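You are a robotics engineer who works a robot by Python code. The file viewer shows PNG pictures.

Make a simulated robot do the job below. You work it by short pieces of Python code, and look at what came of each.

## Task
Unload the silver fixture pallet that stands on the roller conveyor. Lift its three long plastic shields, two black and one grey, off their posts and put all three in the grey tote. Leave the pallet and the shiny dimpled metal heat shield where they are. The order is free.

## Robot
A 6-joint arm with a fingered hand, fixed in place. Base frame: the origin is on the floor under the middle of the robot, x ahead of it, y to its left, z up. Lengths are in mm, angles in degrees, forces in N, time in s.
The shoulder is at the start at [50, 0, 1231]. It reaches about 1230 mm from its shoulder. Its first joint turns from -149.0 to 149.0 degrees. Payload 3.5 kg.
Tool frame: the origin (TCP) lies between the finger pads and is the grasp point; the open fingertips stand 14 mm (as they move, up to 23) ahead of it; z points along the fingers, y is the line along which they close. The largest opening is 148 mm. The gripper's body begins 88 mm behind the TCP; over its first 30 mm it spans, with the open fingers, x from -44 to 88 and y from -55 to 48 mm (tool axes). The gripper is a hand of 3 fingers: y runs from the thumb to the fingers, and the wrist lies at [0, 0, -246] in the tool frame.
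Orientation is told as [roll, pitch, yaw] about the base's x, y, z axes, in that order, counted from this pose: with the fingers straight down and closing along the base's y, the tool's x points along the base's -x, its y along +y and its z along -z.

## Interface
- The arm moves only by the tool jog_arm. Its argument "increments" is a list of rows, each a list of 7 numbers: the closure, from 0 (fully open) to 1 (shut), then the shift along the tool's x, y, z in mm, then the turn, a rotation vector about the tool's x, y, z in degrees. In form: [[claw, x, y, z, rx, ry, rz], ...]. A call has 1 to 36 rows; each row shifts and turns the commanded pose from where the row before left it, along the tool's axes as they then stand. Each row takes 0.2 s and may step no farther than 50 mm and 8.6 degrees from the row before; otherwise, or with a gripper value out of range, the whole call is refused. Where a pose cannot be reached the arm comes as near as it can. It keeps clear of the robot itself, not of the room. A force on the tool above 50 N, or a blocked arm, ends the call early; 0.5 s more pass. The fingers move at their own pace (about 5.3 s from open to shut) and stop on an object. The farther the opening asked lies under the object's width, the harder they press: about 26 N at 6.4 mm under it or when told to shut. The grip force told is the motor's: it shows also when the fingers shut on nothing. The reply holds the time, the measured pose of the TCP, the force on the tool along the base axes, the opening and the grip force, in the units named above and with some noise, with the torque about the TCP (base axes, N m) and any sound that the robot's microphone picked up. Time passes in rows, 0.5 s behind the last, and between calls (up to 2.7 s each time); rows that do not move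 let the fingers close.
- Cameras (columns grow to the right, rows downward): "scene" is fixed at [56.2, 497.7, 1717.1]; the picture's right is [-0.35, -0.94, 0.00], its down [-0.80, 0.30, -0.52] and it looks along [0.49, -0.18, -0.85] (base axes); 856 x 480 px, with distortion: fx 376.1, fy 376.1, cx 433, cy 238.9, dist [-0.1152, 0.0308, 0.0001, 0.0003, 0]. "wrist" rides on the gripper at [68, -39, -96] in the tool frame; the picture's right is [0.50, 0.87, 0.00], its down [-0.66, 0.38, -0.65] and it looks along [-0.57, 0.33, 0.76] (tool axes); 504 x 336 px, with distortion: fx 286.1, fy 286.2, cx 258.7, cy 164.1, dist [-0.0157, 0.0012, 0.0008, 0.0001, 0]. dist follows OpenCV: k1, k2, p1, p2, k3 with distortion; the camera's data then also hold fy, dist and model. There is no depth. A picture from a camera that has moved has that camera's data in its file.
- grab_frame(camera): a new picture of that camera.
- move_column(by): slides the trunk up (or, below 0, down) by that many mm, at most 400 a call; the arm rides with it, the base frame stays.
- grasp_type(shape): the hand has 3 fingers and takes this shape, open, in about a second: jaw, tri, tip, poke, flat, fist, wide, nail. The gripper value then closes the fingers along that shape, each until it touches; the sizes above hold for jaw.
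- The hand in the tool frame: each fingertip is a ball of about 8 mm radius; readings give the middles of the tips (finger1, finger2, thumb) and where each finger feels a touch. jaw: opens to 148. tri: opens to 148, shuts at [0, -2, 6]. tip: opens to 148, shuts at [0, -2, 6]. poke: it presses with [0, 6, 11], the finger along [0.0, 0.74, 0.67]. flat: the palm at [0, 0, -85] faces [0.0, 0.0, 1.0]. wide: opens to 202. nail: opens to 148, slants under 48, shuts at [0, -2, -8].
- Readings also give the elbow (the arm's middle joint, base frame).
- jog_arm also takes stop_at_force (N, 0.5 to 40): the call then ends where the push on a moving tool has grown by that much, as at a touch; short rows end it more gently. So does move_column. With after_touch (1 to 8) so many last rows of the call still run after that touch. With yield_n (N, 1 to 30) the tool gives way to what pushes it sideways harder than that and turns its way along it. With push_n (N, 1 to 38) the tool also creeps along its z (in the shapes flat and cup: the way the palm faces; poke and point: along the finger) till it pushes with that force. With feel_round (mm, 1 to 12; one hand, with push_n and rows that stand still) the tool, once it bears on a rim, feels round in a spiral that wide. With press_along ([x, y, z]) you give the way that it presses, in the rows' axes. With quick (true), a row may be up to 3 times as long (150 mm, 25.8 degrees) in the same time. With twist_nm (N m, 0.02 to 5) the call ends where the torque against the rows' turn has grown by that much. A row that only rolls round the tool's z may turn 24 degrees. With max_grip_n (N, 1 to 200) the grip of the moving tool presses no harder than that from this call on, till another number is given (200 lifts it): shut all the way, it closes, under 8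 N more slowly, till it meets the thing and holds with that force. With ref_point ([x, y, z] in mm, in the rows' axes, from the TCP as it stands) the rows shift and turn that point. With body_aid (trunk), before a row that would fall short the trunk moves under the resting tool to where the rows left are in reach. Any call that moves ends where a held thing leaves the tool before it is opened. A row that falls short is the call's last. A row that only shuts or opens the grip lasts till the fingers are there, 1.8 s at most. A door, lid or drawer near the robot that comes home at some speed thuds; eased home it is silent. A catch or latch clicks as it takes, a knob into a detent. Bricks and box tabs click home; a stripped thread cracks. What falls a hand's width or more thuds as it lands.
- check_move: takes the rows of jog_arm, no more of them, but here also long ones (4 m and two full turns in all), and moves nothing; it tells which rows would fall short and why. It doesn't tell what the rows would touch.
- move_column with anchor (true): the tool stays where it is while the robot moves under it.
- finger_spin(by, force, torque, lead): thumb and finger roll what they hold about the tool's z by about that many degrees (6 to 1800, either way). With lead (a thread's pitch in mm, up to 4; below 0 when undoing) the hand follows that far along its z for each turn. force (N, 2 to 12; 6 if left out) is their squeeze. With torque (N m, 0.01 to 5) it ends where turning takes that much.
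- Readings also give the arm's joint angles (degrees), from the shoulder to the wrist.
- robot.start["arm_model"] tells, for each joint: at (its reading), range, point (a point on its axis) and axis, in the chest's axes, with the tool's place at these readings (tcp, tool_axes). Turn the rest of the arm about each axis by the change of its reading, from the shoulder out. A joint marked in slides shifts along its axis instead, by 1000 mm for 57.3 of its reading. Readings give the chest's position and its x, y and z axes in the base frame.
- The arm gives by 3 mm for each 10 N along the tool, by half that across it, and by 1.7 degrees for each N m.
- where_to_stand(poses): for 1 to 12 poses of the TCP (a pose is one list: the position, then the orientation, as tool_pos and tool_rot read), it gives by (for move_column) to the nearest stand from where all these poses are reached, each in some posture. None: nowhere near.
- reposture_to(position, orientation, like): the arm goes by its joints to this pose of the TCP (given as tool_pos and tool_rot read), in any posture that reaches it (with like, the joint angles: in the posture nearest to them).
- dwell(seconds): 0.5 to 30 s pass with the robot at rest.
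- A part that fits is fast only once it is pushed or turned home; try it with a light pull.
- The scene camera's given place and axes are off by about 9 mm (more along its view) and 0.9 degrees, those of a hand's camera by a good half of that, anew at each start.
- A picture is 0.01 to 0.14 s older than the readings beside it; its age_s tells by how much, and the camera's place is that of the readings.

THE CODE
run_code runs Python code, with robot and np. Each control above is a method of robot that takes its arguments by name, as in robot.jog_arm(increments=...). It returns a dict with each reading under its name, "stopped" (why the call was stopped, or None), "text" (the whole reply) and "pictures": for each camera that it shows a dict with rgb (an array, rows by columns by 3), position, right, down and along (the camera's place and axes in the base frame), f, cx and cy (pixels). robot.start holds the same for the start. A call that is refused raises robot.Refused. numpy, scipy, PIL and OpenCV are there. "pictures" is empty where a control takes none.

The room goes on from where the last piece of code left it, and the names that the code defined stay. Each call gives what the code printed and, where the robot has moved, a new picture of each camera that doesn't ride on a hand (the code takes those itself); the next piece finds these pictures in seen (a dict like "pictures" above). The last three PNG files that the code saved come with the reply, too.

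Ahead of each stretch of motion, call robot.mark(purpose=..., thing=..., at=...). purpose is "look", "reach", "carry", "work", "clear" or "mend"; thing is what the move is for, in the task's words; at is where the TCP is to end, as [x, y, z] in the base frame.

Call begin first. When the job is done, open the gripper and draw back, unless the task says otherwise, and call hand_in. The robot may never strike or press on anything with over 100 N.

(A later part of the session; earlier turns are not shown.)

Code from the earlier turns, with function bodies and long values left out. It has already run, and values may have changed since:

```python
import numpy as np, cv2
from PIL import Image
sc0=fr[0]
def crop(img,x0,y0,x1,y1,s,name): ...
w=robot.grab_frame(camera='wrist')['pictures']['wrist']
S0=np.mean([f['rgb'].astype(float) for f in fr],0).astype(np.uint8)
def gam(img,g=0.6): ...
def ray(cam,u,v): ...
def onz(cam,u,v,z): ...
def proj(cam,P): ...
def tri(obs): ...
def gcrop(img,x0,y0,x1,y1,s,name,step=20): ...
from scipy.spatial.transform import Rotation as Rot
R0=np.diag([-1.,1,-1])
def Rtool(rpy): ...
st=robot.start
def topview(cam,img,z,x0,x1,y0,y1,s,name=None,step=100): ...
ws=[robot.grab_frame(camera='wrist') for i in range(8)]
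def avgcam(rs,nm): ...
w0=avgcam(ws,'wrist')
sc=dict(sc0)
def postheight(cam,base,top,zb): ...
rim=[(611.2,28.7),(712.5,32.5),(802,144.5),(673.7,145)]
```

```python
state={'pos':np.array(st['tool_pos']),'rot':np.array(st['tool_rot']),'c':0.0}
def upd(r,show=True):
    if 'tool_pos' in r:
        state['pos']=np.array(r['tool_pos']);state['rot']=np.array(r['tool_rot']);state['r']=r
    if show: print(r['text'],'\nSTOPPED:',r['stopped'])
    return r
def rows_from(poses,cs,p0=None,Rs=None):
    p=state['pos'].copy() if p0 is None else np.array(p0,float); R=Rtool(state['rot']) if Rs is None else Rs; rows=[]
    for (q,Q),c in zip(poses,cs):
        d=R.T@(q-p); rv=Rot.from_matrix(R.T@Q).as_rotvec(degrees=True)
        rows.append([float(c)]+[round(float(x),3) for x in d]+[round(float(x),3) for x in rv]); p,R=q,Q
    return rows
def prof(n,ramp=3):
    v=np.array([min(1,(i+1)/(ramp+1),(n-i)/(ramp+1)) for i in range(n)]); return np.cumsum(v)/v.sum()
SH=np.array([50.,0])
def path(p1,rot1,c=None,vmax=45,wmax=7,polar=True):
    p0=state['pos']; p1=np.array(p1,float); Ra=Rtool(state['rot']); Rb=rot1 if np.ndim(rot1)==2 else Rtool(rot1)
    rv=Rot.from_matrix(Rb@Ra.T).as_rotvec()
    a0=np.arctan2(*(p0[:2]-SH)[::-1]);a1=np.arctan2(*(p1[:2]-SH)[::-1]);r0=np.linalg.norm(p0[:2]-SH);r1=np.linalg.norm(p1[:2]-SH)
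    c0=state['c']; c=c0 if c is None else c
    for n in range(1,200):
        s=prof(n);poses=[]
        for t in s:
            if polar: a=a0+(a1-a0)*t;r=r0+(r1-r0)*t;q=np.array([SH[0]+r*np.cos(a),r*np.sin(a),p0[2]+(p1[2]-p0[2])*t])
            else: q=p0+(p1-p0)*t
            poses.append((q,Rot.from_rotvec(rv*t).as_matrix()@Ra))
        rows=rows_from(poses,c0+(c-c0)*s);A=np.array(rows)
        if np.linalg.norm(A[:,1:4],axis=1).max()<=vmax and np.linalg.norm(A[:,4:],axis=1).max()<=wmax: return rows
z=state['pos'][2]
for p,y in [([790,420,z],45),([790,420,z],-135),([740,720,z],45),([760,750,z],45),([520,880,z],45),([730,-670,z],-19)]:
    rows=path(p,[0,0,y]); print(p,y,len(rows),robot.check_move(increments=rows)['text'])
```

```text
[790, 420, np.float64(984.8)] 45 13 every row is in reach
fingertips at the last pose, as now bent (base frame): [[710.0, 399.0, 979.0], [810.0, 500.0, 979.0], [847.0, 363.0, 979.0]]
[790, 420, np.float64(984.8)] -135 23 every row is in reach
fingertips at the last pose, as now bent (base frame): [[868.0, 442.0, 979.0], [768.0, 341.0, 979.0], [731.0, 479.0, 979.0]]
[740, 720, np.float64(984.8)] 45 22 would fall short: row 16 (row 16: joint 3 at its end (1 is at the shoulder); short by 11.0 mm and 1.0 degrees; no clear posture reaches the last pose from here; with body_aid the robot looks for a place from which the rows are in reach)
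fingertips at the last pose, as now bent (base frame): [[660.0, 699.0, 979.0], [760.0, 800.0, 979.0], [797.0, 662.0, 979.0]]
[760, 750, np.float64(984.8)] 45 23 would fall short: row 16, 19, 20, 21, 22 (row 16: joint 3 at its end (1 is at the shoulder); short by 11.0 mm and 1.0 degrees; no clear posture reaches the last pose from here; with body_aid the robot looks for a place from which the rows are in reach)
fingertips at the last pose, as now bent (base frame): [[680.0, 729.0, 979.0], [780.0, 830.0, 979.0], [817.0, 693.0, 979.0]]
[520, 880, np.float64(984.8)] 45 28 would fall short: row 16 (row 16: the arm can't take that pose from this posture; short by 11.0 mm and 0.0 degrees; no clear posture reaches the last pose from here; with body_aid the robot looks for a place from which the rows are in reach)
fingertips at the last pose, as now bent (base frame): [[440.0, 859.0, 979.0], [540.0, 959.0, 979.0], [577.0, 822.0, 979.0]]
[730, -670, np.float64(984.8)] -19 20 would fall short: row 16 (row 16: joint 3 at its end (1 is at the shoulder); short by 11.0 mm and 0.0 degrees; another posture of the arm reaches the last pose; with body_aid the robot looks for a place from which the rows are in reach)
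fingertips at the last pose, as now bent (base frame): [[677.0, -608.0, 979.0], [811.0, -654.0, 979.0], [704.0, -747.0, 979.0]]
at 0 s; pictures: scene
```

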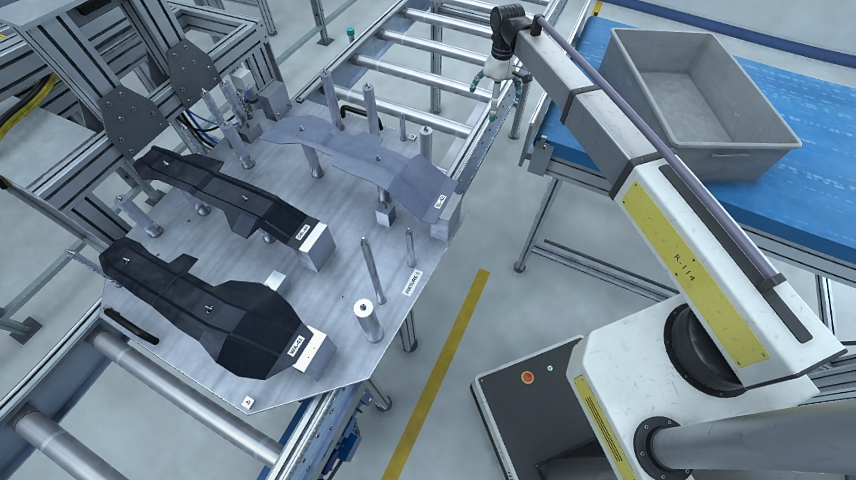

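```python
for n in range(6,19):
    print(834+10*n,robot.check_move(increments=[[0,-10,0,0,0,0,0]]*n)['text'].split('\n')[0])
for p,y in [([700,-630,z],-19),([680,-600,z],-19),([700,680,z],45)]:
    rows=path(p,[0,0,y]); print(p,np.hypot(p[0]-50,p[1]),y,len(rows),robot.check_move(increments=rows)['text'])
```

```text
894 every row is in reach
904 every row is in reach
914 every row is in reach
924 every row is in reach
934 every row is in reach
944 every row is in reach
954 every row is in reach
964 every row is in reach
974 every row is in reach
984 every row is in reach
994 every row is in reach
1004 would fall short: row 17 (row 17: joint 2, 3 at its end (1 is at the shoulder); short by 12.0 mm and 0.0 degrees; no clear posture reaches the last pose from here; with body_aid the robot looks for a place from which the rows are in reach)
1014 would fall short: row 17, 18 (row 17: joint 2, 3 at its end (1 is at the shoulder); short by 12.0 mm and 0.0 degrees; no clear posture reaches the last pose from here; with body_aid the robot looks for a place from which the rows are in reach)
[700, -630, np.float64(984.8)] 905.2071586106686 -19 19 would fall short: row 16 (row 16: the arm can't take that pose from this posture; short by 11.0 mm and 0.0 degrees; another posture of the arm reaches the last pose; with body_aid the robot looks for a place from which the rows are in reach)
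fingertips at the last pose, as now bent (base frame): [[647.0, -568.0, 979.0], [781.0, -614.0, 979.0], [674.0, -707.0, 979.0]]
[680, -600, np.float64(984.8)] 870.0 -19 18 every row is in reach
fingertips at the last pose, as now bent (base frame): [[627.0, -538.0, 979.0], [761.0, -584.0, 979.0], [654.0, -677.0, 979.0]]
[700, 680, np.float64(984.8)] 940.6912352095134 45 21 would fall short: row 16 (row 16: the arm can't take that pose from this posture; short by 11.0 mm and 1.0 degrees; another posture of the arm reaches the last pose; with body_aid the robot looks for a place from which the rows are in reach)
fingertips at the last pose, as now bent (base frame): [[619.0, 659.0, 979.0], [719.0, 759.0, 979.0], [756.0, 622.0, 979.0]]
at 0 s; pictures: scene
```

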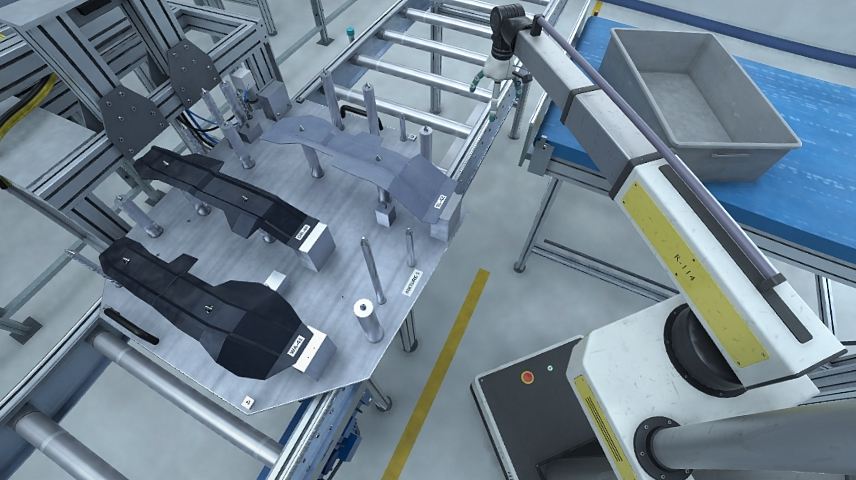

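```python
robot.mark(purpose='reach',thing='grey plastic shield',at=[780,420,990])
upd(robot.move_column(by=165))
upd(robot.grasp_type(shape='wide'))
def snap(n=6):
    return avgcam([robot.grab_frame(camera='wrist') for i in range(n)],'wrist'),avgcam([robot.grab_frame(camera='scene') for i in range(n)],'scene'),dict(state['r'])
V={0:(w0,dict(sc0,rgb=S0),dict(st))}
V[1]=snap()
rows=path([775,415,state['pos'][2]],[0,0,45])
upd(robot.jog_arm(increments=rows))
V[2]=snap()
gcrop(V[1][0]['rgb'],0,0,504,336,3,'a.png',20)
gcrop(V[2][0]['rgb'],0,0,504,336,3,'b.png',20)
```

```text
time_s: 2.2
tool_pos: [884.5, -6.6, 1150.6]
tool_rot: [0.0, 0.0, -0.1]
wrist_force: [-0.3, 0.0, 0.9]
ft_torque: [-0.03, -0.02, -0.01]
opening: 147.8
gripper_force: 0.0
shape: jaw
fingertips: [[70.4, 41.2, 6.1], [-71.0, 40.4, 5.6], [-0.1, -81.5, 6.2]]
joint angles: [0.5, 0.0, 10.1, 12.5, 0.0, -90.0, -90.5]
elbow: [784.6, -6.9, 1396.9]
trunk travel left (down, up): [-911.0, 59.0]
chest position: [0.1, -1.3, 1395.7]
chest axes: [[1.0, 0.0, 0.0001], [0.0, 1.0, 0.0], [-0.0001, 0.0, 1.0]] 
STOPPED: None
time_s: 3.1
tool_pos: [883.8, -8.5, 1150.3]
tool_rot: [0.0, 0.0, -0.1]
wrist_force: [-0.3, -0.4, -0.6]
ft_torque: [-0.01, -0.03, 0.0]
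opening: 201.2
gripper_force: 0.1
shape: wide
fingertips: [[95.2, 55.5, -12.0], [-95.1, 54.4, -11.7], [-0.6, -109.1, -14.0]]
joint angles: [0.5, 0.0, 10.1, 12.5, 0.0, -90.0, -90.5]
elbow: [785.3, -3.4, 1396.0]
trunk travel left (down, up): [-911.0, 59.0]
chest position: [0.2, 0.2, 1395.9]
chest axes: [[1.0, 0.0, 0.0], [0.0, 1.0, -0.0001], [0.0, 0.0001, 1.0]] 
STOPPED: None
time_s: 6.3
tool_pos: [775.4, 414.7, 1149.2]
tool_rot: [-0.2, 0.1, 45.0]
wrist_force: [0.6, 0.0, -0.2]
ft_torque: [-0.02, 0.01, 0.0]
opening: 201.2
gripper_force: 0.0
shape: wide
fingertips: [[95.4, 54.5, -11.2], [-95.2, 55.2, -10.2], [-0.6, -109.1, -14.0]]
joint angles: [-29.9, 0.0, 10.2, 12.4, -0.1, -89.9, -105.2]
elbow: [688.6, 370.3, 1395.2]
joints allow a turn about the tool's z of: [270.0, -60.0]
trunk travel left (down, up): [-911.0, 59.0]
chest position: [0.1, 0.3, 1395.9]
chest axes: [[1.0, 0.0, 0.0], [0.0, 1.0, -0.0001], [0.0, 0.0001, 1.0]] 
STOPPED: None
at 6 s; pictures: scene, a.png, b.png
```

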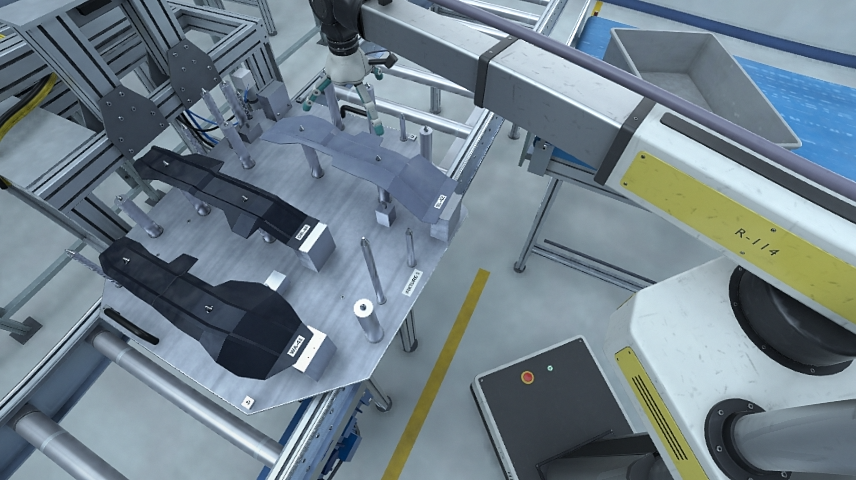

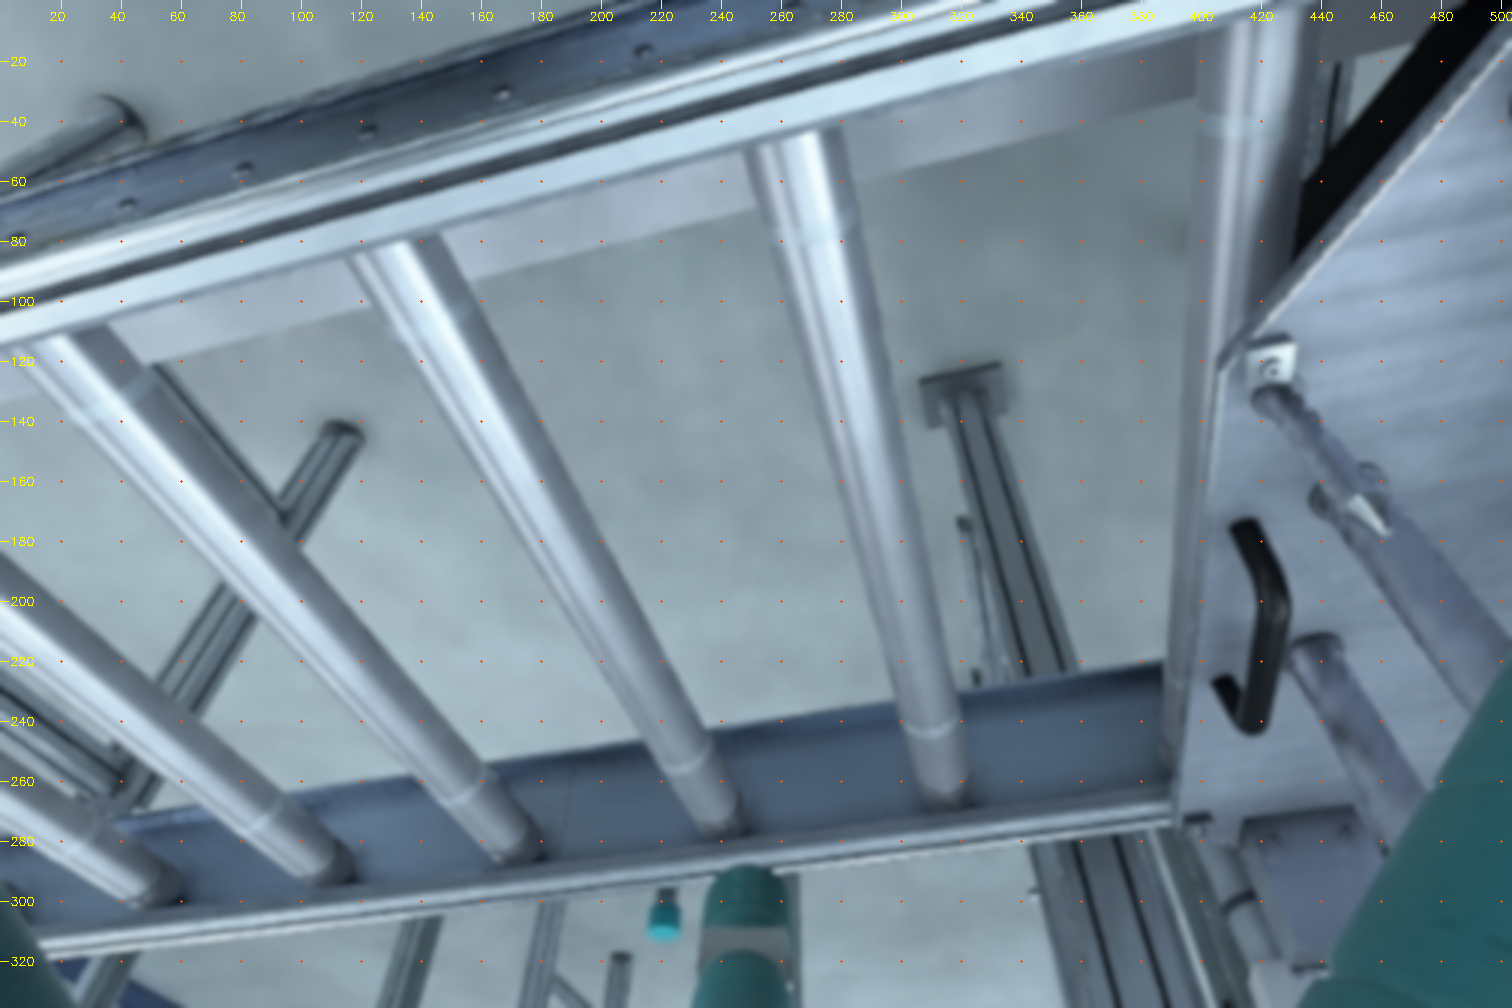

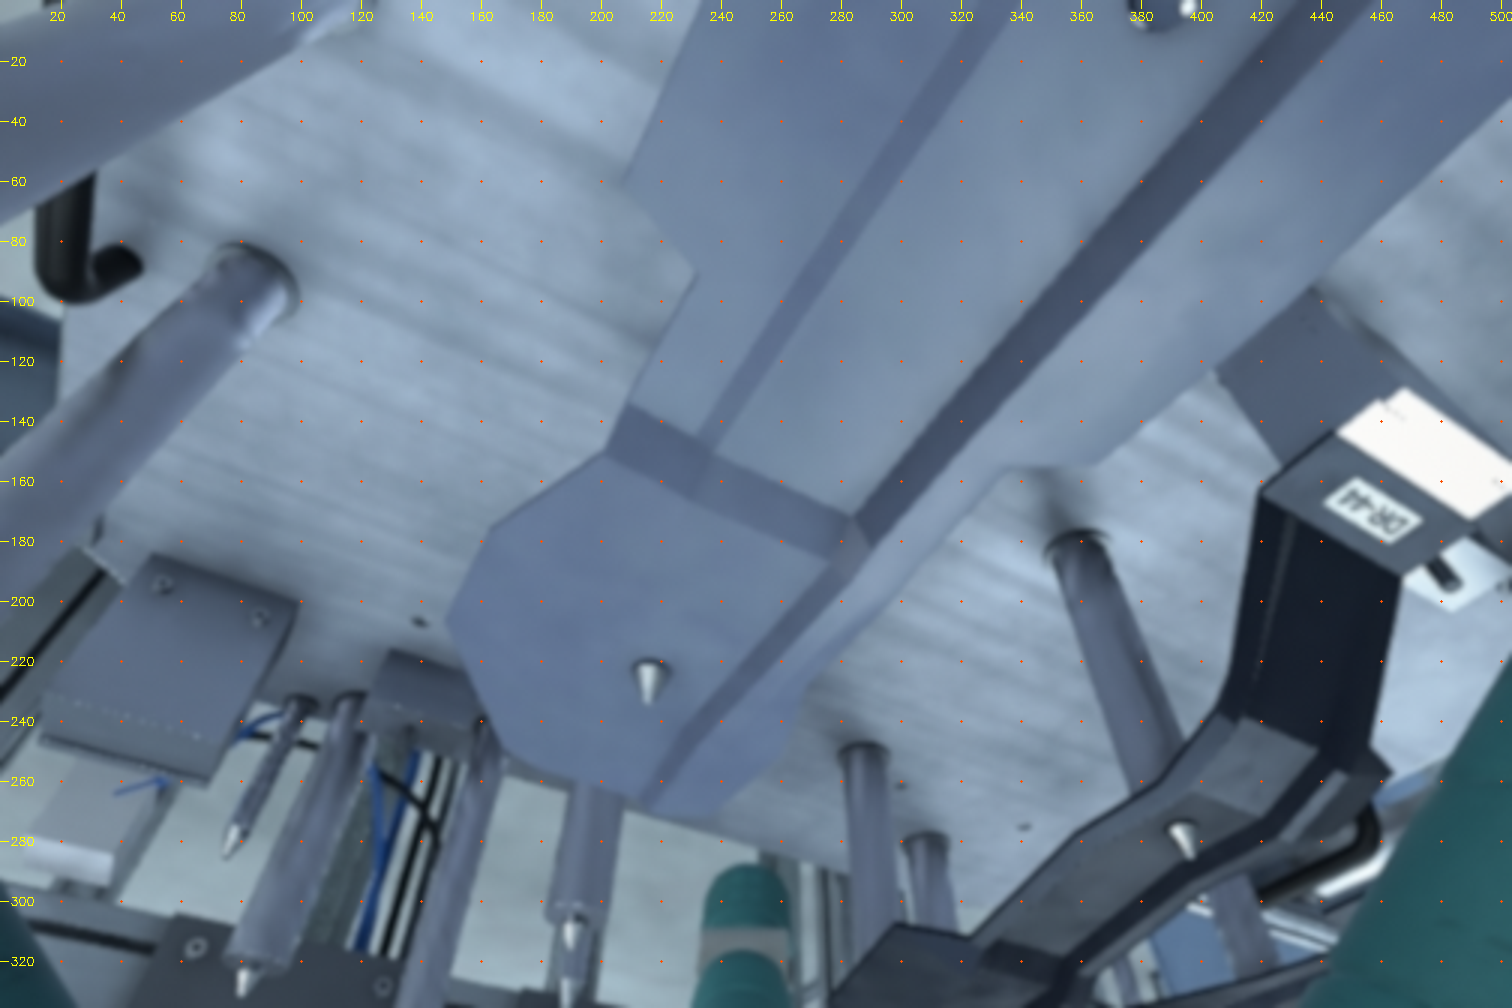

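```python
def enh(img,x0,y0,x1,y1):
    a=img.astype(float); sub=a[y0:y1,x0:x1]; lo=np.percentile(sub,1,axis=(0,1)); hi=np.percentile(sub,99,axis=(0,1))
    return np.clip((a-lo)/(hi-lo)*255,0,255).astype(np.uint8)
gcrop(V[2][1]['rgb'],285,40,405,150,10,'a.png',10)
gcrop(V[1][1]['rgb'],470,0,590,100,10,'b.png',10)
gcrop(enh(S0,290,115,420,195),285,110,425,200,10,'c.png',10)
```

```text
at 6 s; pictures: a.png, b.png, c.png
```

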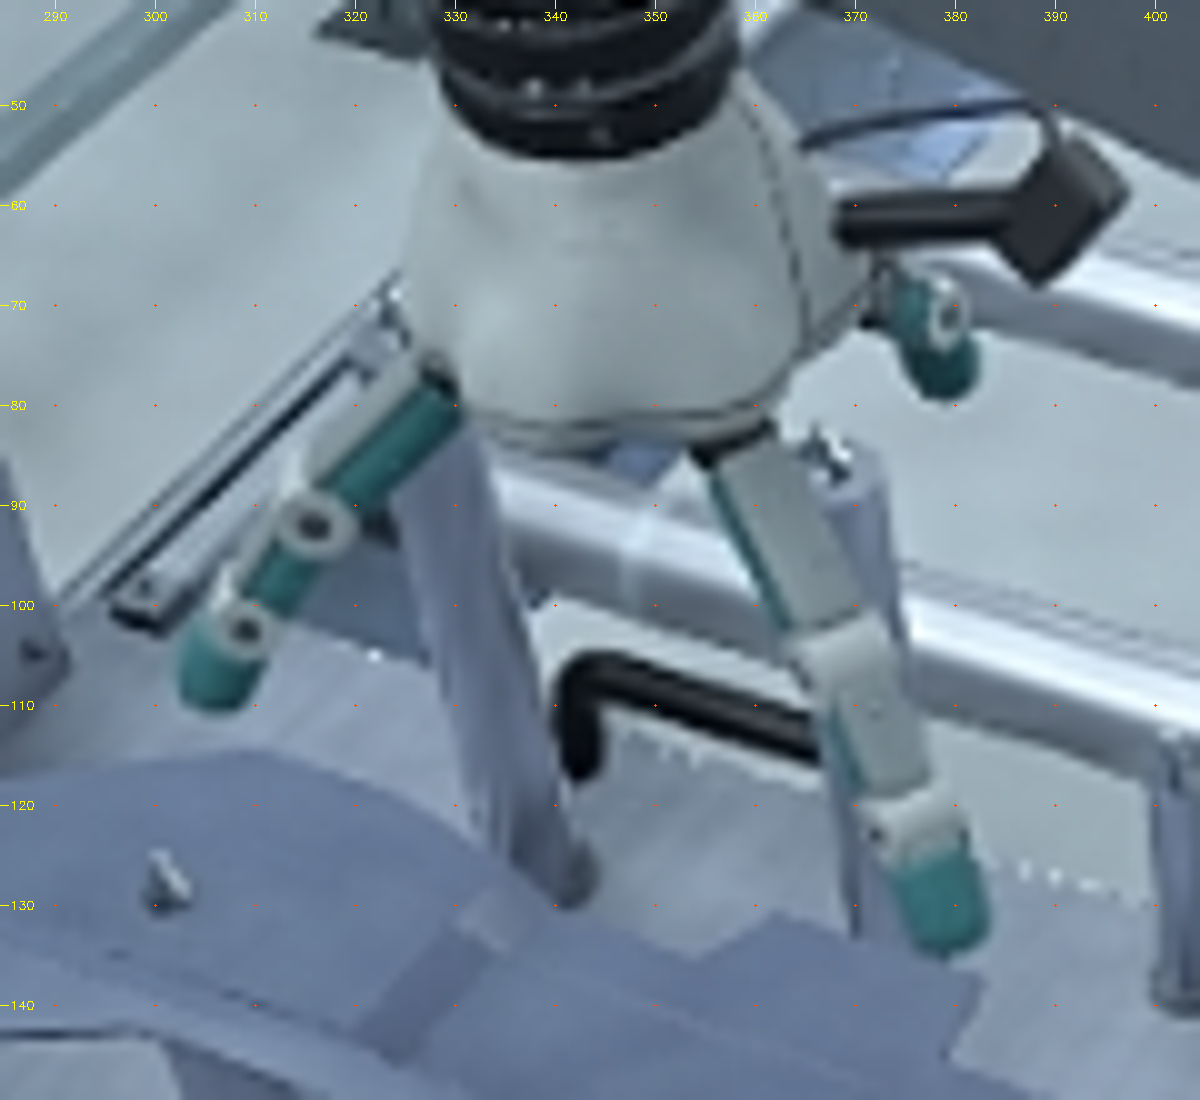

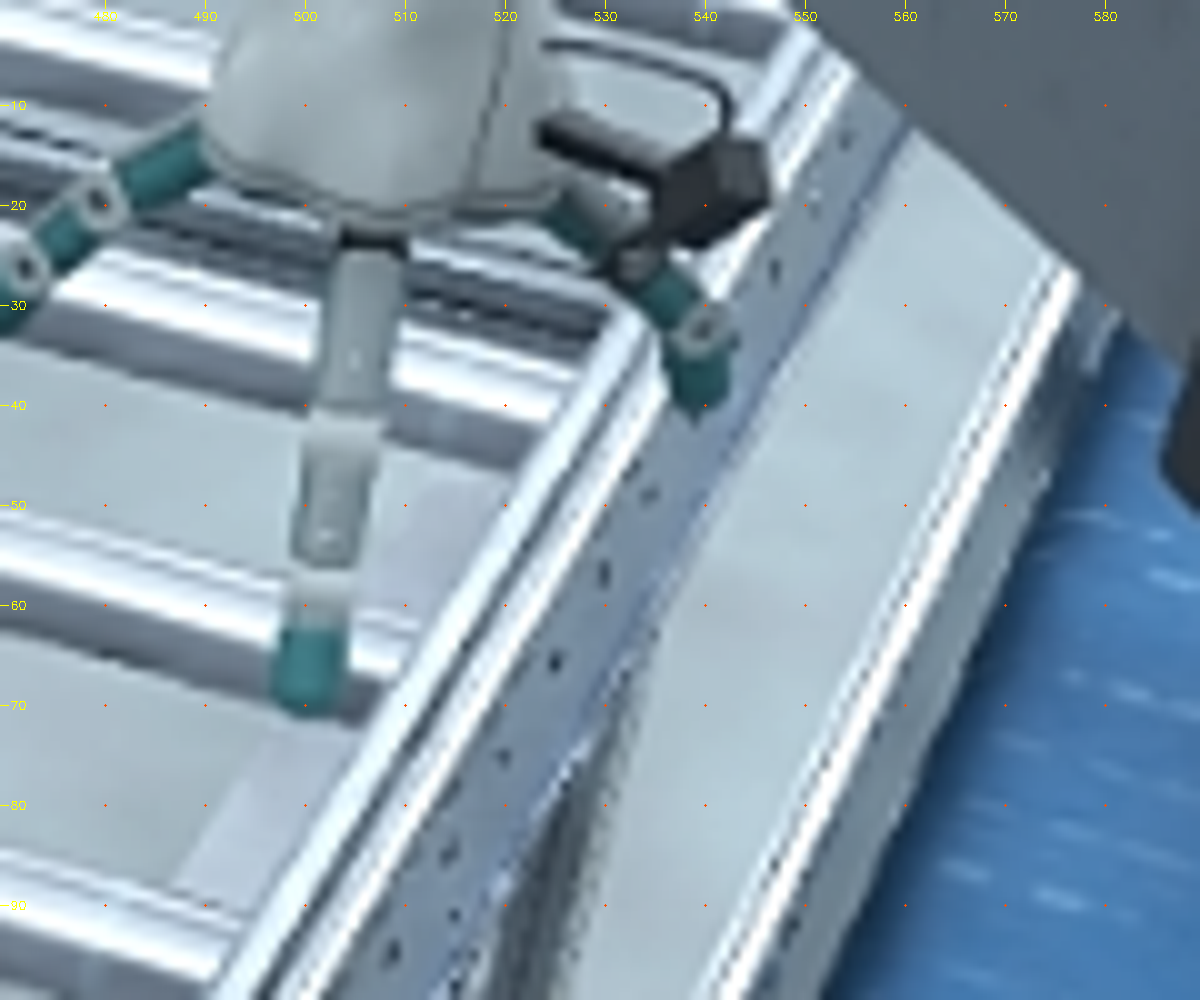

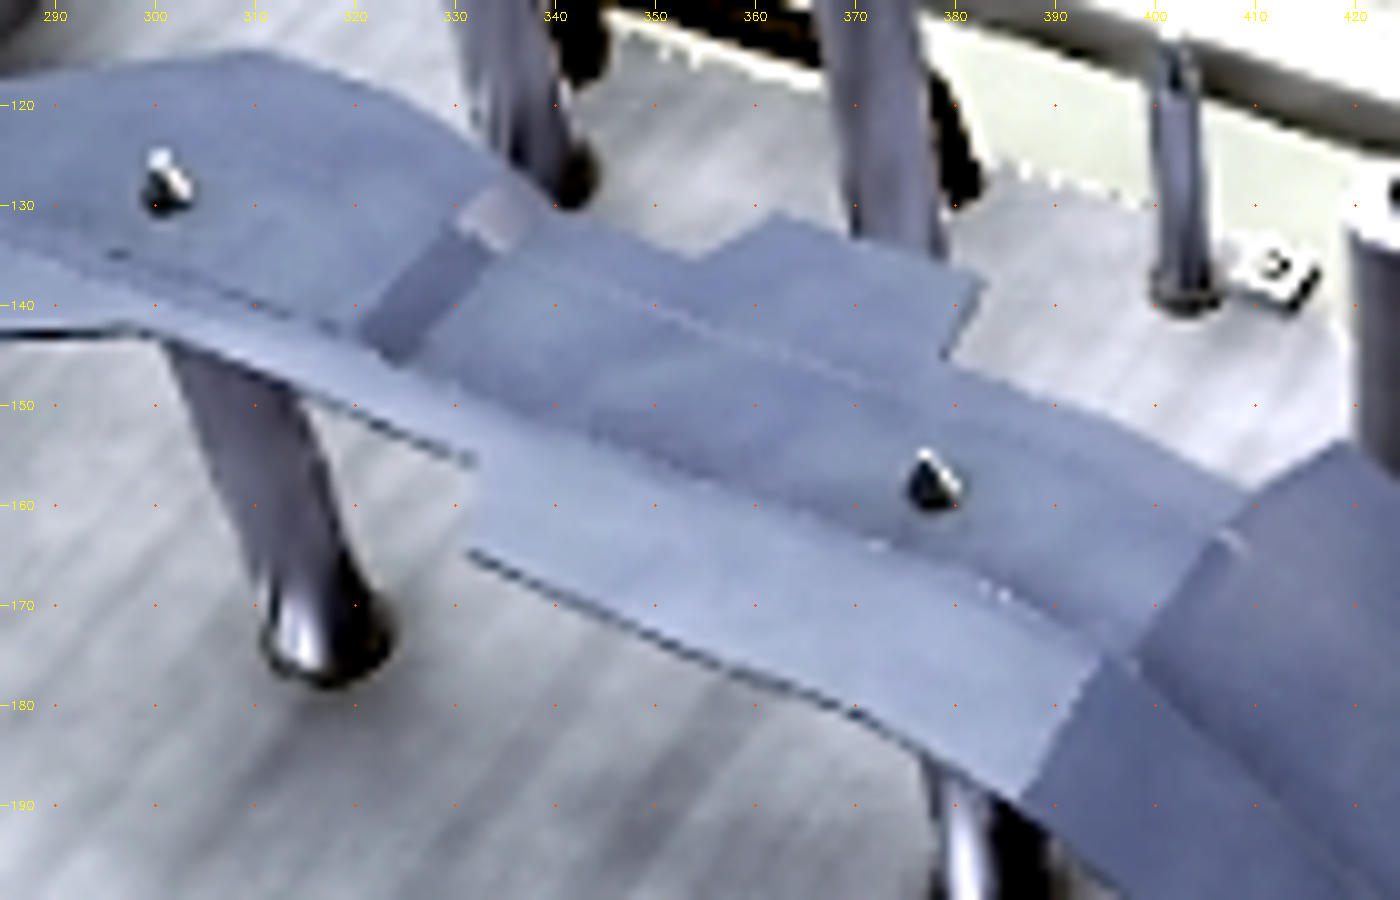

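```python
from scipy.optimize import least_squares
def adj(cam,x):
    B=np.stack([cam['right'],cam['down'],cam['along']],1); U,_,Wt=np.linalg.svd(B); B=U@Wt
    c=dict(cam); c['position']=cam['position']+B@x[:3]; B2=B@Rot.from_rotvec(np.radians(x[3:6])).as_matrix()
    c['right'],c['down'],c['along']=B2.T; return c
def tipP(k,i):
    r=V[k][2]; return np.array(r['tool_pos'])+Rtool(r['tool_rot'])@r['fingertips'][i]
known=[('s',tipP(0,0),(491.5,118.2),.8),('s',tipP(0,1),(471.8,89.5),.8),('s',tipP(0,2),(517.8,95.3),.8),
 ('s',tipP(1,0),(500.2,67.7),.8),('s',tipP(1,2),(539.2,37.8),.8),
 ('s',tipP(2,0),(379,130.7),.8),('s',tipP(2,1),(306.2,107),.8),('s',tipP(2,2),(378.8,76),.8),
 (0,tipP(0,0),(461,45),4),(0,tipP(0,1),(248.5,252.5),2.5),(0,tipP(0,2),(26,42),5),(1,tipP(1,1),(248.5,304),3),(2,tipP(2,1),(248.5,303.5),3)]
PT={
 'gpin_tip':{'s':(300.5,124.8),2:(215.5,234)},
 'gpin_base':{'s':(301.5,129),2:(216.5,224)},
 'gnear_tip':{'s':(377,154.8),2:(396,3)},
 'tab_root':{'s':(354,135.7),2:(232,91)},
 'tab_far':{'s':(362,130.5),2:(207,61)},
 'lstep_in':{'s':(332.5,155.7),2:(335,155.5)},
 'lstep_out':{'s':(331,164.3),2:(365,155)},
 'band_l_near':{'s':(324.7,146),2:(283,172)},
 'band_l_far':{'s':(319.5,143.3),2:(276,187)},
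 'band_r_near':{'s':(334.3,135),2:(237,150)},
 'band_r_far':{'s':(330,131.8),2:(230,165)},
 'band_edge':{'s':(338.7,130.3),2:(209,134)},
 'hole1':{'s':(188.3,220.3),2:(300,261.7)},
 'hole2':{'s':(157.6,254.2),2:(341,275.3)},
 'mpin_tip':{'s':(241.7,195.7),2:(397,286)},
 'mlabel':{'s':(302.3,231.7),2:(457.3,169.7)},
 'mcornerR':{'s':(307,214.7),2:(419,163.5)},
 'mcornerL':{'s':(285.7,244),2:(467,191.5)},
 'mendR':{'s':(319.3,220),2:(444,143)},
 'mblock':{'s':(327,224.3),2:(467.5,128.7)},
 'screw1':{'s':(288,104.5),2:(54,194.5),1:(419,279.5)},
 'screw2':{'s':(277.8,113.8),2:(86.5,205.5),1:(448.5,276.5)},
 'gpostbase':{'s':(317.3,173.3),2:(359,185)},
 'sq':{'s':(412,136),1:(423.5,122.5)},
 'shortpin':{'s':(401.7,113),1:(463,178)},
 'rs3':{'s':(496,117.3),0:(266,41),1:(214,17)},
 'rs4':{'s':(502.5,106),0:(193,61),1:(167.5,31)},
 'rs5':{'s':(508.7,94.5),0:(126.5,78.5),1:(122,43.5)},
 'foot':{0:(311,146),1:(306,126.7)},
 'foot2':{0:(340.5,139.5),1:(333,120.3)},
 'e3tip':{'s':(202,88),2:(80,331.5)},
}
del PT['e3tip']
def BA(PT,show=True):
    names=list(PT); ks=sorted({k for p in PT.values() for k in p if k!='s'}|{0,1,2})
    base=lambda k: sc0 if k=='s' else V[k][0]
    P0=np.array([tri([(base(k),*uv) for k,uv in PT[n].items()])[0] for n in names])
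    def cams(x):
        C={'s':adj(sc0,x[:6])}
        for i,k in enumerate(ks): C[k]=adj(V[k][0],x[6:12]+x[12+6*i:18+6*i])
        return C
    n0=12+6*len(ks)
    def f(x):
        C=cams(x); P=x[n0:].reshape(-1,3)
        r=[x[:6]/[6,6,9,.6,.6,.6],x[6:12]/[4,4,6,.4,.4,.4],(x[12:n0].reshape(-1,6)/[.8,.8,.8,.1,.1,.1]).ravel()]
        for k,Q,uv,s in known: r.append((proj(C[k],Q)[0]-uv)/s)
        for n,Q in zip(names,P):
            for k,uv in PT[n].items(): r.append((proj(C[k],Q)[0]-uv)/(0.6 if k=='s' else 1.2))
        return np.concatenate(r)
    s=least_squares(f,np.r_[np.zeros(n0),P0.ravel()],loss='soft_l1',f_scale=2,x_scale='jac')
    C=cams(s.x);P=dict(zip(names,s.x[n0:].reshape(-1,3)))
    if show:
        print(s.x[:6],s.x[6:12],s.cost)
        for k,Q,uv,sg in known: print(k,proj(C[k],Q)[0]-uv,end='; ')
        print()
        for n in names: print(n,P[n].round(1),{k:round(float(np.linalg.norm(proj(C[k],P[n])[0]-uv)),1) for k,uv in PT[n].items()})
    return C,P,s.x
C,P,X=BA(PT)
```

```text
[ -2.1  -11.14  14.55  -0.09   0.64  -0.39] [6.8  3.29 4.79 1.07 0.62 0.39] 371.80608896900037
s [-0.67 -0.55]; s [-0.19 -1.08]; s [-0.67 -0.58]; s [-0.12 -0.22]; s [-0.18 -1.19]; s [0.61 0.25]; s [-0.59  0.35]; s [-0.57 -0.7 ]; 0 [ 1.19 -8.01]; 0 [ 8.63 -6.92]; 0 [27.74 -7.31]; 1 [-39.51  28.85]; 2 [-3.67 -6.6 ]; 
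gpin_tip [ 841.6  547.2 1084.4] {'s': 0.0, 2: 0.0}
gpin_base [ 842.4  548.6 1071.3] {'s': 0.3, 2: 0.4}
gnear_tip [ 685.7  395.5 1076.6] {'s': 0.4, 2: 0.3}
tab_root [ 788.9  429.7 1055.7] {'s': 0.1, 2: 0.1}
tab_far [ 798.3  405.3 1056.1] {'s': 0.5, 2: 0.5}
lstep_in [ 725.3  494.3 1071.2] {'s': 0.3, 2: 0.5}
lstep_out [ 702.1  502.7 1068.5] {'s': 0.1, 2: 0.1}
band_l_near [ 768.3  505.2 1066. ] {'s': 0.1, 2: 0.2}
band_l_far [ 776.8  515.5 1071.2] {'s': 0.3, 2: 0.5}
band_r_near [ 799.2  475.3 1063.6] {'s': 0.1, 2: 0.2}
band_r_far [ 807.3  483.3 1070.1] {'s': 0.0, 2: 0.0}
band_edge [ 818.2  460.1 1056.5] {'s': 0.8, 2: 1.0}
hole1 [803.2 913.2 905.9] {'s': 0.2, 2: 0.5}
hole2 [721.3 994.5 906.9] {'s': 0.1, 2: 0.5}
mpin_tip [ 672.2  706.1 1079.3] {'s': 0.2, 2: 0.5}
mlabel [ 585.7  605.8 1007.4] {'s': 0.1, 2: 0.3}
mcornerR [ 628.2  586.9 1006.4] {'s': 0.5, 2: 1.0}
mcornerL [ 567.3  646.9 1006.6] {'s': 0.0, 2: 0.1}
mendR [ 605.   563.6 1006. ] {'s': 0.1, 2: 0.1}
mblock [ 585.8  549.1 1008. ] {'s': 0.1, 2: 0.1}
screw1 [1148.2  583.8  925.5] {'s': 0.3, 2: 1.7, 1: 1.3}
screw2 [1105.2  618.2  933.9] {'s': 0.7, 2: 4.2, 1: 1.8}
gpostbase [ 703.9  544.4 1055.1] {'s': 3.1, 2: 4.0}
sq [855.2 259.1 939. ] {'s': 0.5, 1: 0.8}
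shortpin [ 869.2  281.3 1017.5] {'s': 0.8, 1: 1.4}
rs3 [862.5 -16.2 926.4] {'s': 0.2, 0: 1.2, 1: 2.4}
rs4 [883.9 -45.6 945.2] {'s': 0.4, 0: 2.1, 1: 8.9}
rs5 [895.7 -67.  967.1] {'s': 2.5, 0: 2.8, 1: 22.5}
foot [1491.5  736.1 -266.9] {0: 3.7, 1: 4.2}
foot2 [1480.1 1026.9 -534. ] {0: 3.1, 1: 3.7}
at 6 s; pictures: none, as the robot has not moved
```

```python
for k in V: print(V[k][0]['position'],V[k][0]['along'],V[k][2]['tool_pos'])
for n in('rs3','rs4','rs5'): PT.pop(n)
C,P,X=BA(PT)
```

```text
[ 817.2  -46.6 1081.9] [ 0.57  0.33 -0.76] [884.1, -8.4, 984.8]
[ 817.   -47.  1246.6] [ 0.57  0.33 -0.76] [883.8, -8.5, 1150.3]
[ 754.5  339.1 1246.6] [ 0.17  0.63 -0.76] [775.4, 414.7, 1149.2]
[ 4.94 -4.59 11.19  0.25  0.22 -0.49] [ 4.53  0.17  9.73  0.28  0.11 -0.39] 21.785189843097303
s [-0.37 -0.08]; s [ 0.36 -0.31]; s [-0.29  0.1 ]; s [-0.3   0.23]; s [-0.21 -0.44]; s [ 0.57 -0.03]; s [0.29 0.45]; s [-0.11 -0.21]; 0 [-0.38  0.44]; 0 [-0.31  1.09]; 0 [ 1.85 -1.49]; 1 [0.1  0.83]; 2 [ 1.07 -1.86]; 
gpin_tip [ 847.1  549.9 1080.7] {'s': 0.2, 2: 0.3}
gpin_base [ 848.   551.3 1067.5] {'s': 0.1, 2: 0.2}
gnear_tip [ 691.1  395.8 1070.7] {'s': 0.1, 2: 0.1}
tab_root [ 794.3  430.7 1051.5] {'s': 0.1, 2: 0.1}
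tab_far [ 803.7  406.1 1052.3] {'s': 0.5, 2: 0.5}
lstep_in [ 730.4  495.5 1065.8] {'s': 0.2, 2: 0.3}
lstep_out [ 707.1  504.  1062.6] {'s': 0.0, 2: 0.1}
band_l_near [ 773.6  506.9 1061.2] {'s': 0.0, 2: 0.0}
band_l_far [ 782.   517.3 1066.5] {'s': 0.2, 2: 0.3}
band_r_near [ 804.7  476.7 1059.3] {'s': 0.2, 2: 0.3}
band_r_far [ 812.6  484.9 1065.9] {'s': 0.1, 2: 0.2}
band_edge [ 823.8  461.5 1052.5] {'s': 0.9, 2: 1.1}
hole1 [809.6 922.5 899.6] {'s': 0.1, 2: 0.2}
hole2 [ 726.3 1005.   899.6] {'s': 0.0, 2: 0.2}
mpin_tip [ 675.9  710.5 1073.4] {'s': 0.1, 2: 0.1}
mlabel [590.1 608.8 998.5] {'s': 0.1, 2: 0.2}
mcornerR [633.1 589.7 998.2] {'s': 0.5, 2: 0.9}
mcornerL [571.3 650.6 997.5] {'s': 0.1, 2: 0.1}
mendR [609.8 565.9 997.4] {'s': 0.0, 2: 0.0}
mblock [590.6 551.2 999.1] {'s': 0.0, 2: 0.1}
screw1 [1171.3  592.6  914.1] {'s': 0.4, 2: 1.3, 1: 1.0}
screw2 [1126.7  627.1  920.9] {'s': 0.2, 2: 0.7, 1: 0.8}
gpostbase [ 708.9  546.3 1049.3] {'s': 3.0, 2: 3.8}
sq [885.9 253.1 913.2] {'s': 0.1, 1: 0.1}
shortpin [895.6 277.1 999.8] {'s': 0.0, 1: 0.0}
foot [1388.5  569.7   10.6] {0: 0.3, 1: 0.3}
foot2 [1286.8  658.5   18.2] {0: 0.2, 1: 0.2}
at 6 s; pictures: none, as the robot has not moved
```

```python
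PT.pop('gpostbase'); PT['mnearbase']={'s':(269,237),2:(359,185)}
C,P,X=BA(PT,False); sc=C['s']; print(X[:12],P['mnearbase'])
posts={}
for nm,b,t in [('t1',(339,126.5),(322.5,67.5)),('t2',(375,143),(366,82)),('t3',(426,178),(425,125)),('t4',(381.3,300.5),(362.7,237)),('t5',(119,284),(65,250)),('t6',(411.5,264),(408,228)),('t7',(374,334),(362.5,305)),('e1',(154,231),(117,195)),('e2',(248,163.5),(224,121)),('e3',(233,146),(202,88)),
  ('gfar',(317.3,173.3),(301.5,129)),('gnear',(384.5,198.5),(378,158.5)),('mfar',(202.5,209.5),(166,164)),('mnear',(269,237),(244.5,199))]:
    B,T=postheight(sc,b,t,900); posts[nm]=T
    print(nm,B,T,'r',np.hypot(T[0]-50,T[1]).round(),'az',np.degrees(np.arctan2(T[1],T[0]-50)).round(1))
def alview(cam,img,z,O,ang,s0,s1,t0,t1,k=2,step=50):
    e=np.array([np.cos(np.radians(ang)),np.sin(np.radians(ang))]);n=np.array([-e[1],e[0]])
    ss=np.arange(s0,s1,1/k);ts=np.arange(t1,t0,-1/k);T,S=np.meshgrid(ts,ss,indexing='ij')
    XY=np.array(O)+S.ravel()[:,None]*e+T.ravel()[:,None]*n
    Q=np.c_[XY,np.full(len(XY),z)]-cam['position']
    d=Q@cam['along']; x=Q@cam['right']/d; y=Q@cam['down']/d
    kk=cam['dist']; r2=x*x+y*y; f=1+kk[0]*r2+kk[1]*r2*r2
    u=cam['f']*(x*f+2*kk[2]*x*y+kk[3]*(r2+2*x*x))+cam['cx']; v=cam['fy']*(y*f+kk[2]*(r2+2*y*y)+2*kk[3]*x*y)+cam['cy']; u[d<=0]=-10
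    im=cv2.remap(img,u.reshape(S.shape).astype(np.float32),v.reshape(S.shape).astype(np.float32),cv2.INTER_CUBIC)
    for a in range(int(np.ceil(s0/step))*step,s1,step):
        cv2.putText(im,str(a),(int((a-s0)*k)-10,12),0,.4,(255,255,0),1)
        for b in range(int(np.ceil(t0/step))*step,t1,step): cv2.circle(im,(int((a-s0)*k),int((t1-b)*k)),2,(255,60,0),-1)
    for b in range(int(np.ceil(t0/step))*step,t1,step): cv2.putText(im,str(b),(2,int((t1-b)*k)+4),0,.4,(255,255,0),1)
    return im
Og=P['gnear_tip'][:2]; d=P['gpin_tip'][:2]-Og; ag=np.degrees(np.arctan2(d[1],d[0])); print(Og,ag,np.linalg.norm(d))
def st_(Q,O,ang):
    e=np.array([np.cos(np.radians(ang)),np.sin(np.radians(ang))]);n=np.array([-e[1],e[0]]); return np.array([(Q[:2]-O)@e,(Q[:2]-O)@n,Q[2]])
for n in list(P)[:12]: print(n,st_(P[n],Og,ag))
Image.fromarray(np.vstack([alview(sc,enh(S0,290,115,420,195),1057,Og,ag,-250,350,-130,130),alview(C[2],V[2][0]['rgb'],1057,Og,ag,-250,350,-130,130)])).save('a.png')
Om=P['mpin_tip'][:2]; Ol=onz(sc,208.5,308.5,1055)[:2]; print(Om,Ol)
Image.fromarray(np.vstack([alview(sc,gam(S0,.5),1060,Om,ag,-250,350,-130,130),alview(sc,gam(S0,.5),1055,Ol,ag,-250,350,-130,130)])).save('b.png')
```

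```text
[ 5.11 -4.3  11.51  0.27  0.21 -0.5   4.43  0.34  9.69  0.31  0.13 -0.37] [676.64 711.25 900.34]
t1 [1019.99  452.16  900.  ] [1020.15  456.8  1111.64] r 1072.0 az 25.2
t2 [908.63 363.91 900.  ] [ 908.37  362.2  1115.17] r 932.0 az 22.9
t3 [724.98 264.52 900.  ] [ 725.29  265.43 1093.33] r 726.0 az 21.5
t4 [412.52 483.28 900.  ] [ 412.52  483.75 1177.36] r 605.0 az 53.2
t5 [ 669.01 1102.46  900.  ] [ 669.58 1101.89 1069.81] r 1264.0 az 60.7
t6 [479.43 387.9  900.  ] [ 479.59  388.57 1059.51] r 579.0 az 42.1
t7 [341.54 520.54 900.  ] [ 341.69  519.22 1070.98] r 596.0 az 60.7
e1 [ 806.39 1017.33  900.  ] [ 808.49 1014.36 1053.84] r 1267.0 az 53.2
e2 [961.68 743.47 900.  ] [ 961.6   743.75 1063.74] r 1177.0 az 39.2
e3 [1055.86  784.09  900.  ] [1057.19  779.52 1112.33] r 1274.0 az 37.7
gfar [848.18 551.84 900.  ] [ 848.23  551.18 1066.8 ] r 970.0 az 34.6
gnear [694.2  394.54 900.  ] [ 694.22  394.61 1054.78] r 755.0 az 31.5
mfar [832.68 881.95 900.  ] [ 833.57  880.2  1082.28] r 1178.0 az 48.3
mnear [676.7  711.19 900.  ] [ 677.24  709.7  1059.13] r 947.0 az 48.5
[691.09 395.91] 44.619444058840365 219.15931145509077
gpin_tip [ 219.16   -0.   1080.71]
gpin_base [ 220.84    0.37 1067.53]
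gnear_tip [   0.      0.   1070.66]
tab_root [  97.98  -47.77 1051.45]
tab_far [  87.45  -71.83 1052.19]
lstep_in [  97.98   43.35 1065.83]
lstep_out [  87.29   65.71 1062.63]
band_l_near [ 136.68   21.07 1061.21]
band_l_far [ 149.96   22.56 1066.51]
band_r_near [ 137.62  -22.25 1059.36]
band_r_far [ 149.02  -22.02 1065.98]
band_edge [ 140.59  -46.48 1052.45]
code12:17: RuntimeWarning: overflow encountered in cast
  im=cv2.remap(img,u.reshape(S.shape).astype(np.float32),v.reshape(S.shape).astype(np.float32),cv2.INTER_CUBIC)
[675.86 710.44] [437.3  802.57]
at 6 s; pictures: a.png, b.png
```

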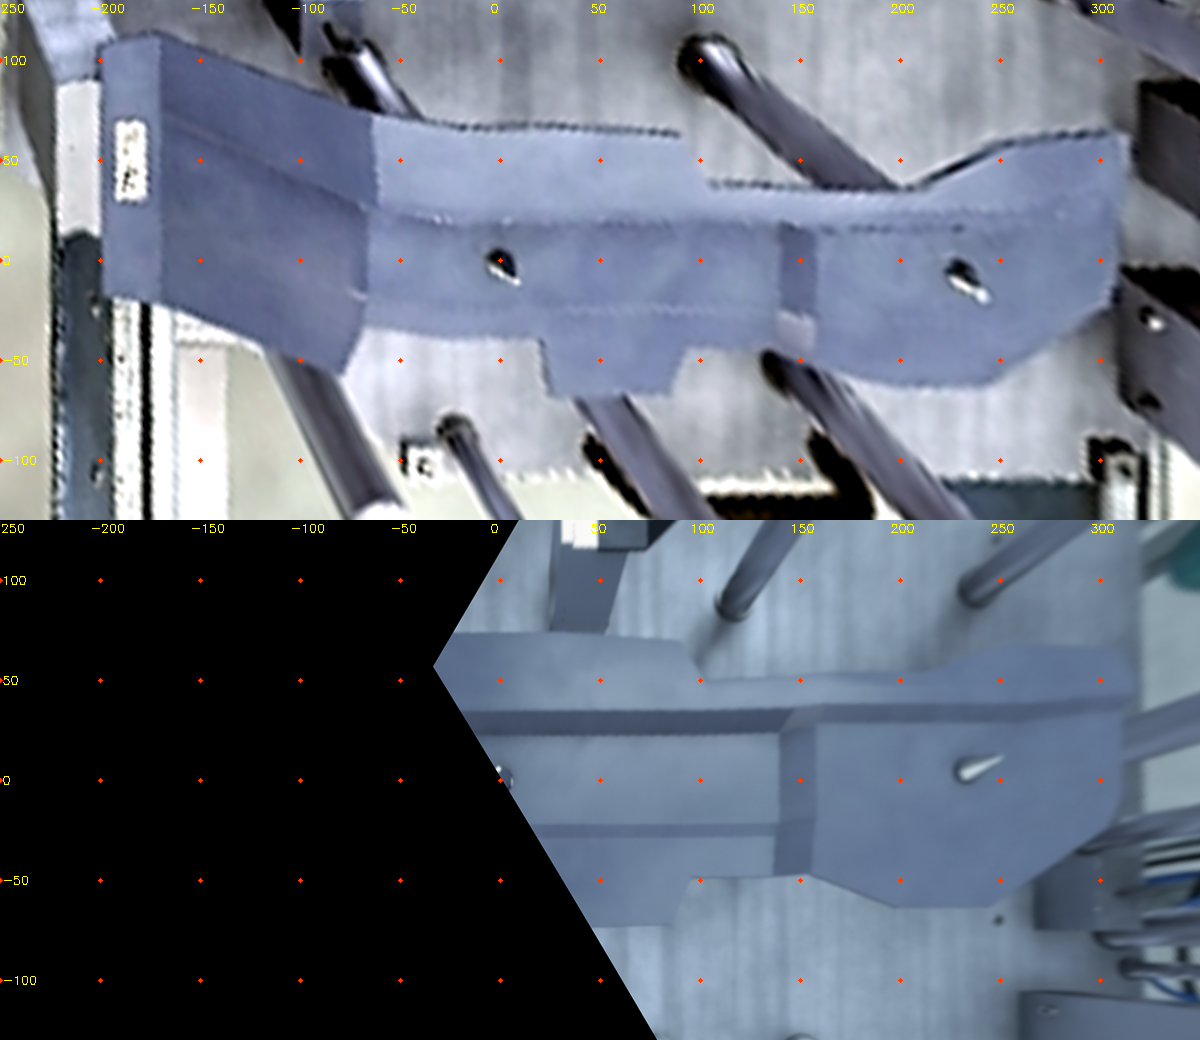

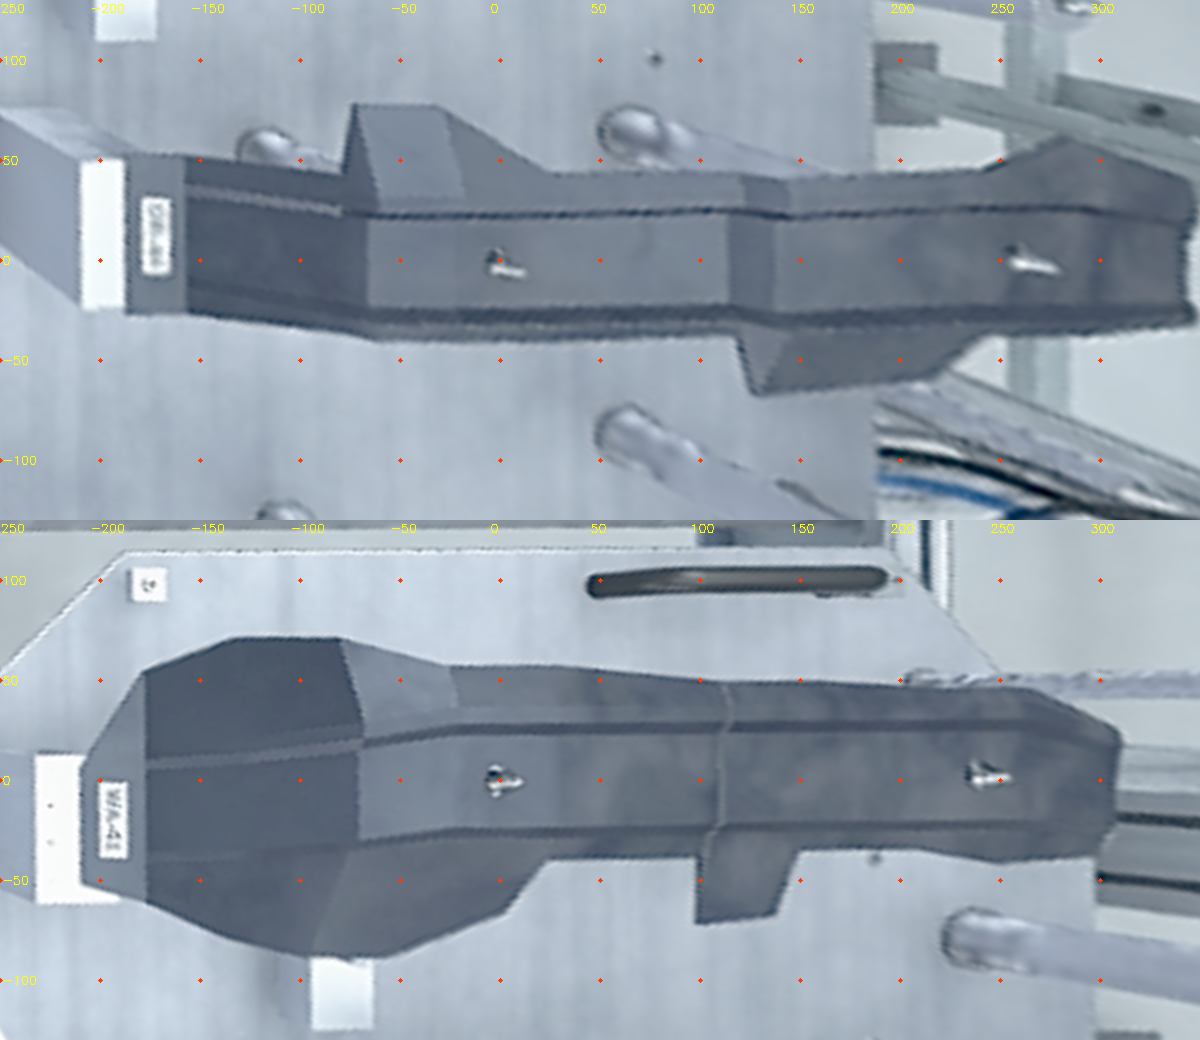

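```python
def fingerpts(k,i,uvs,off,cam=None):
    r=V[k][2];R=Rtool(r['tool_rot']);p=np.array(r['tool_pos']);t=np.array(r['fingertips'][i]);e=np.r_[t[:2]/np.linalg.norm(t[:2]),0];n=np.cross([0,0,1],e)
    for uv,of in zip(uvs,off):
        o,d=ray(cam or sc,*uv);o=R.T@(o-p);d=R.T@d;sg=np.sign(o@n);lam=(sg*of-o@n)/(d@n);Q=o+lam*d;print(' r,z',(Q@e).round(1),Q[2].round(1))
print('jaw');fingerpts(0,1,[(476,77.5),(472.3,85),(471.8,89.5)],[9,9,0])
print('jaw wristcam');fingerpts(0,0,[(479,53),(502,139)],[9,9],C[0])
print('wide');fingerpts(2,1,[(328.5,77.5),(315.8,92),(309.2,102.3),(306.2,107)],[9,9,9,0])
for n,uv,z in [('redge',(379,145.5),1050),('redge',(395,151.5),1049),('redge',(409,158.5),1047),('tabnear',(383,137.5),1050),('ledge',(370,180.5),1060),('ledge',(386.5,189),1057)]:
    print(n,st_(onz(sc,*uv,z),Og,ag))
rimP=None
for z in (1000,1020,1040,1060):
    Pq=np.array([onz(sc,*p,z) for p in rim]); print(z,Pq[:,:2].round().tolist(),np.linalg.norm(Pq-np.roll(Pq,1,0),axis=1),Pq.mean(0))
```

```text
jaw
 r,z 66.7 -48.2
 r,z 76.9 -16.9
 r,z 82.9 7.3
jaw wristcam
 r,z 75.9 -15.8
 r,z 64.0 -45.8
wide
 r,z 42.2 -88.9
 r,z 76.8 -55.7
 r,z 97.6 -30.3
 r,z 110.3 -11.4
redge [  23.91  -45.71 1050.  ]
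redge [ -20.93  -45.49 1049.  ]
redge [ -61.33  -41.24 1047.  ]
tabnear [  29.03  -74.36 1050.  ]
ledge [ -19.45   67.34 1060.  ]
ledge [ -63.74   70.72 1057.  ]
1000 [[1114.0, -603.0], [992.0, -1005.0], [413.0, -814.0], [536.0, -405.0]] [610.65 420.17 608.94 427.14] [ 763.58 -706.71 1000.  ]
1020 [[1084.0, -572.0], [965.0, -962.0], [403.0, -778.0], [523.0, -380.0]] [593.43 408.32 591.77 415.1 ] [ 743.85 -672.99 1020.  ]
1040 [[1055.0, -541.0], [939.0, -920.0], [393.0, -741.0], [509.0, -355.0]] [576.22 396.48 574.61 403.06] [ 724.11 -639.27 1040.  ]
1060 [[1025.0, -510.0], [913.0, -878.0], [384.0, -704.0], [496.0, -330.0]] [559.01 384.63 557.44 391.02] [ 704.38 -605.54 1060.  ]
at 6 s; pictures: none, as the robot has not moved
```

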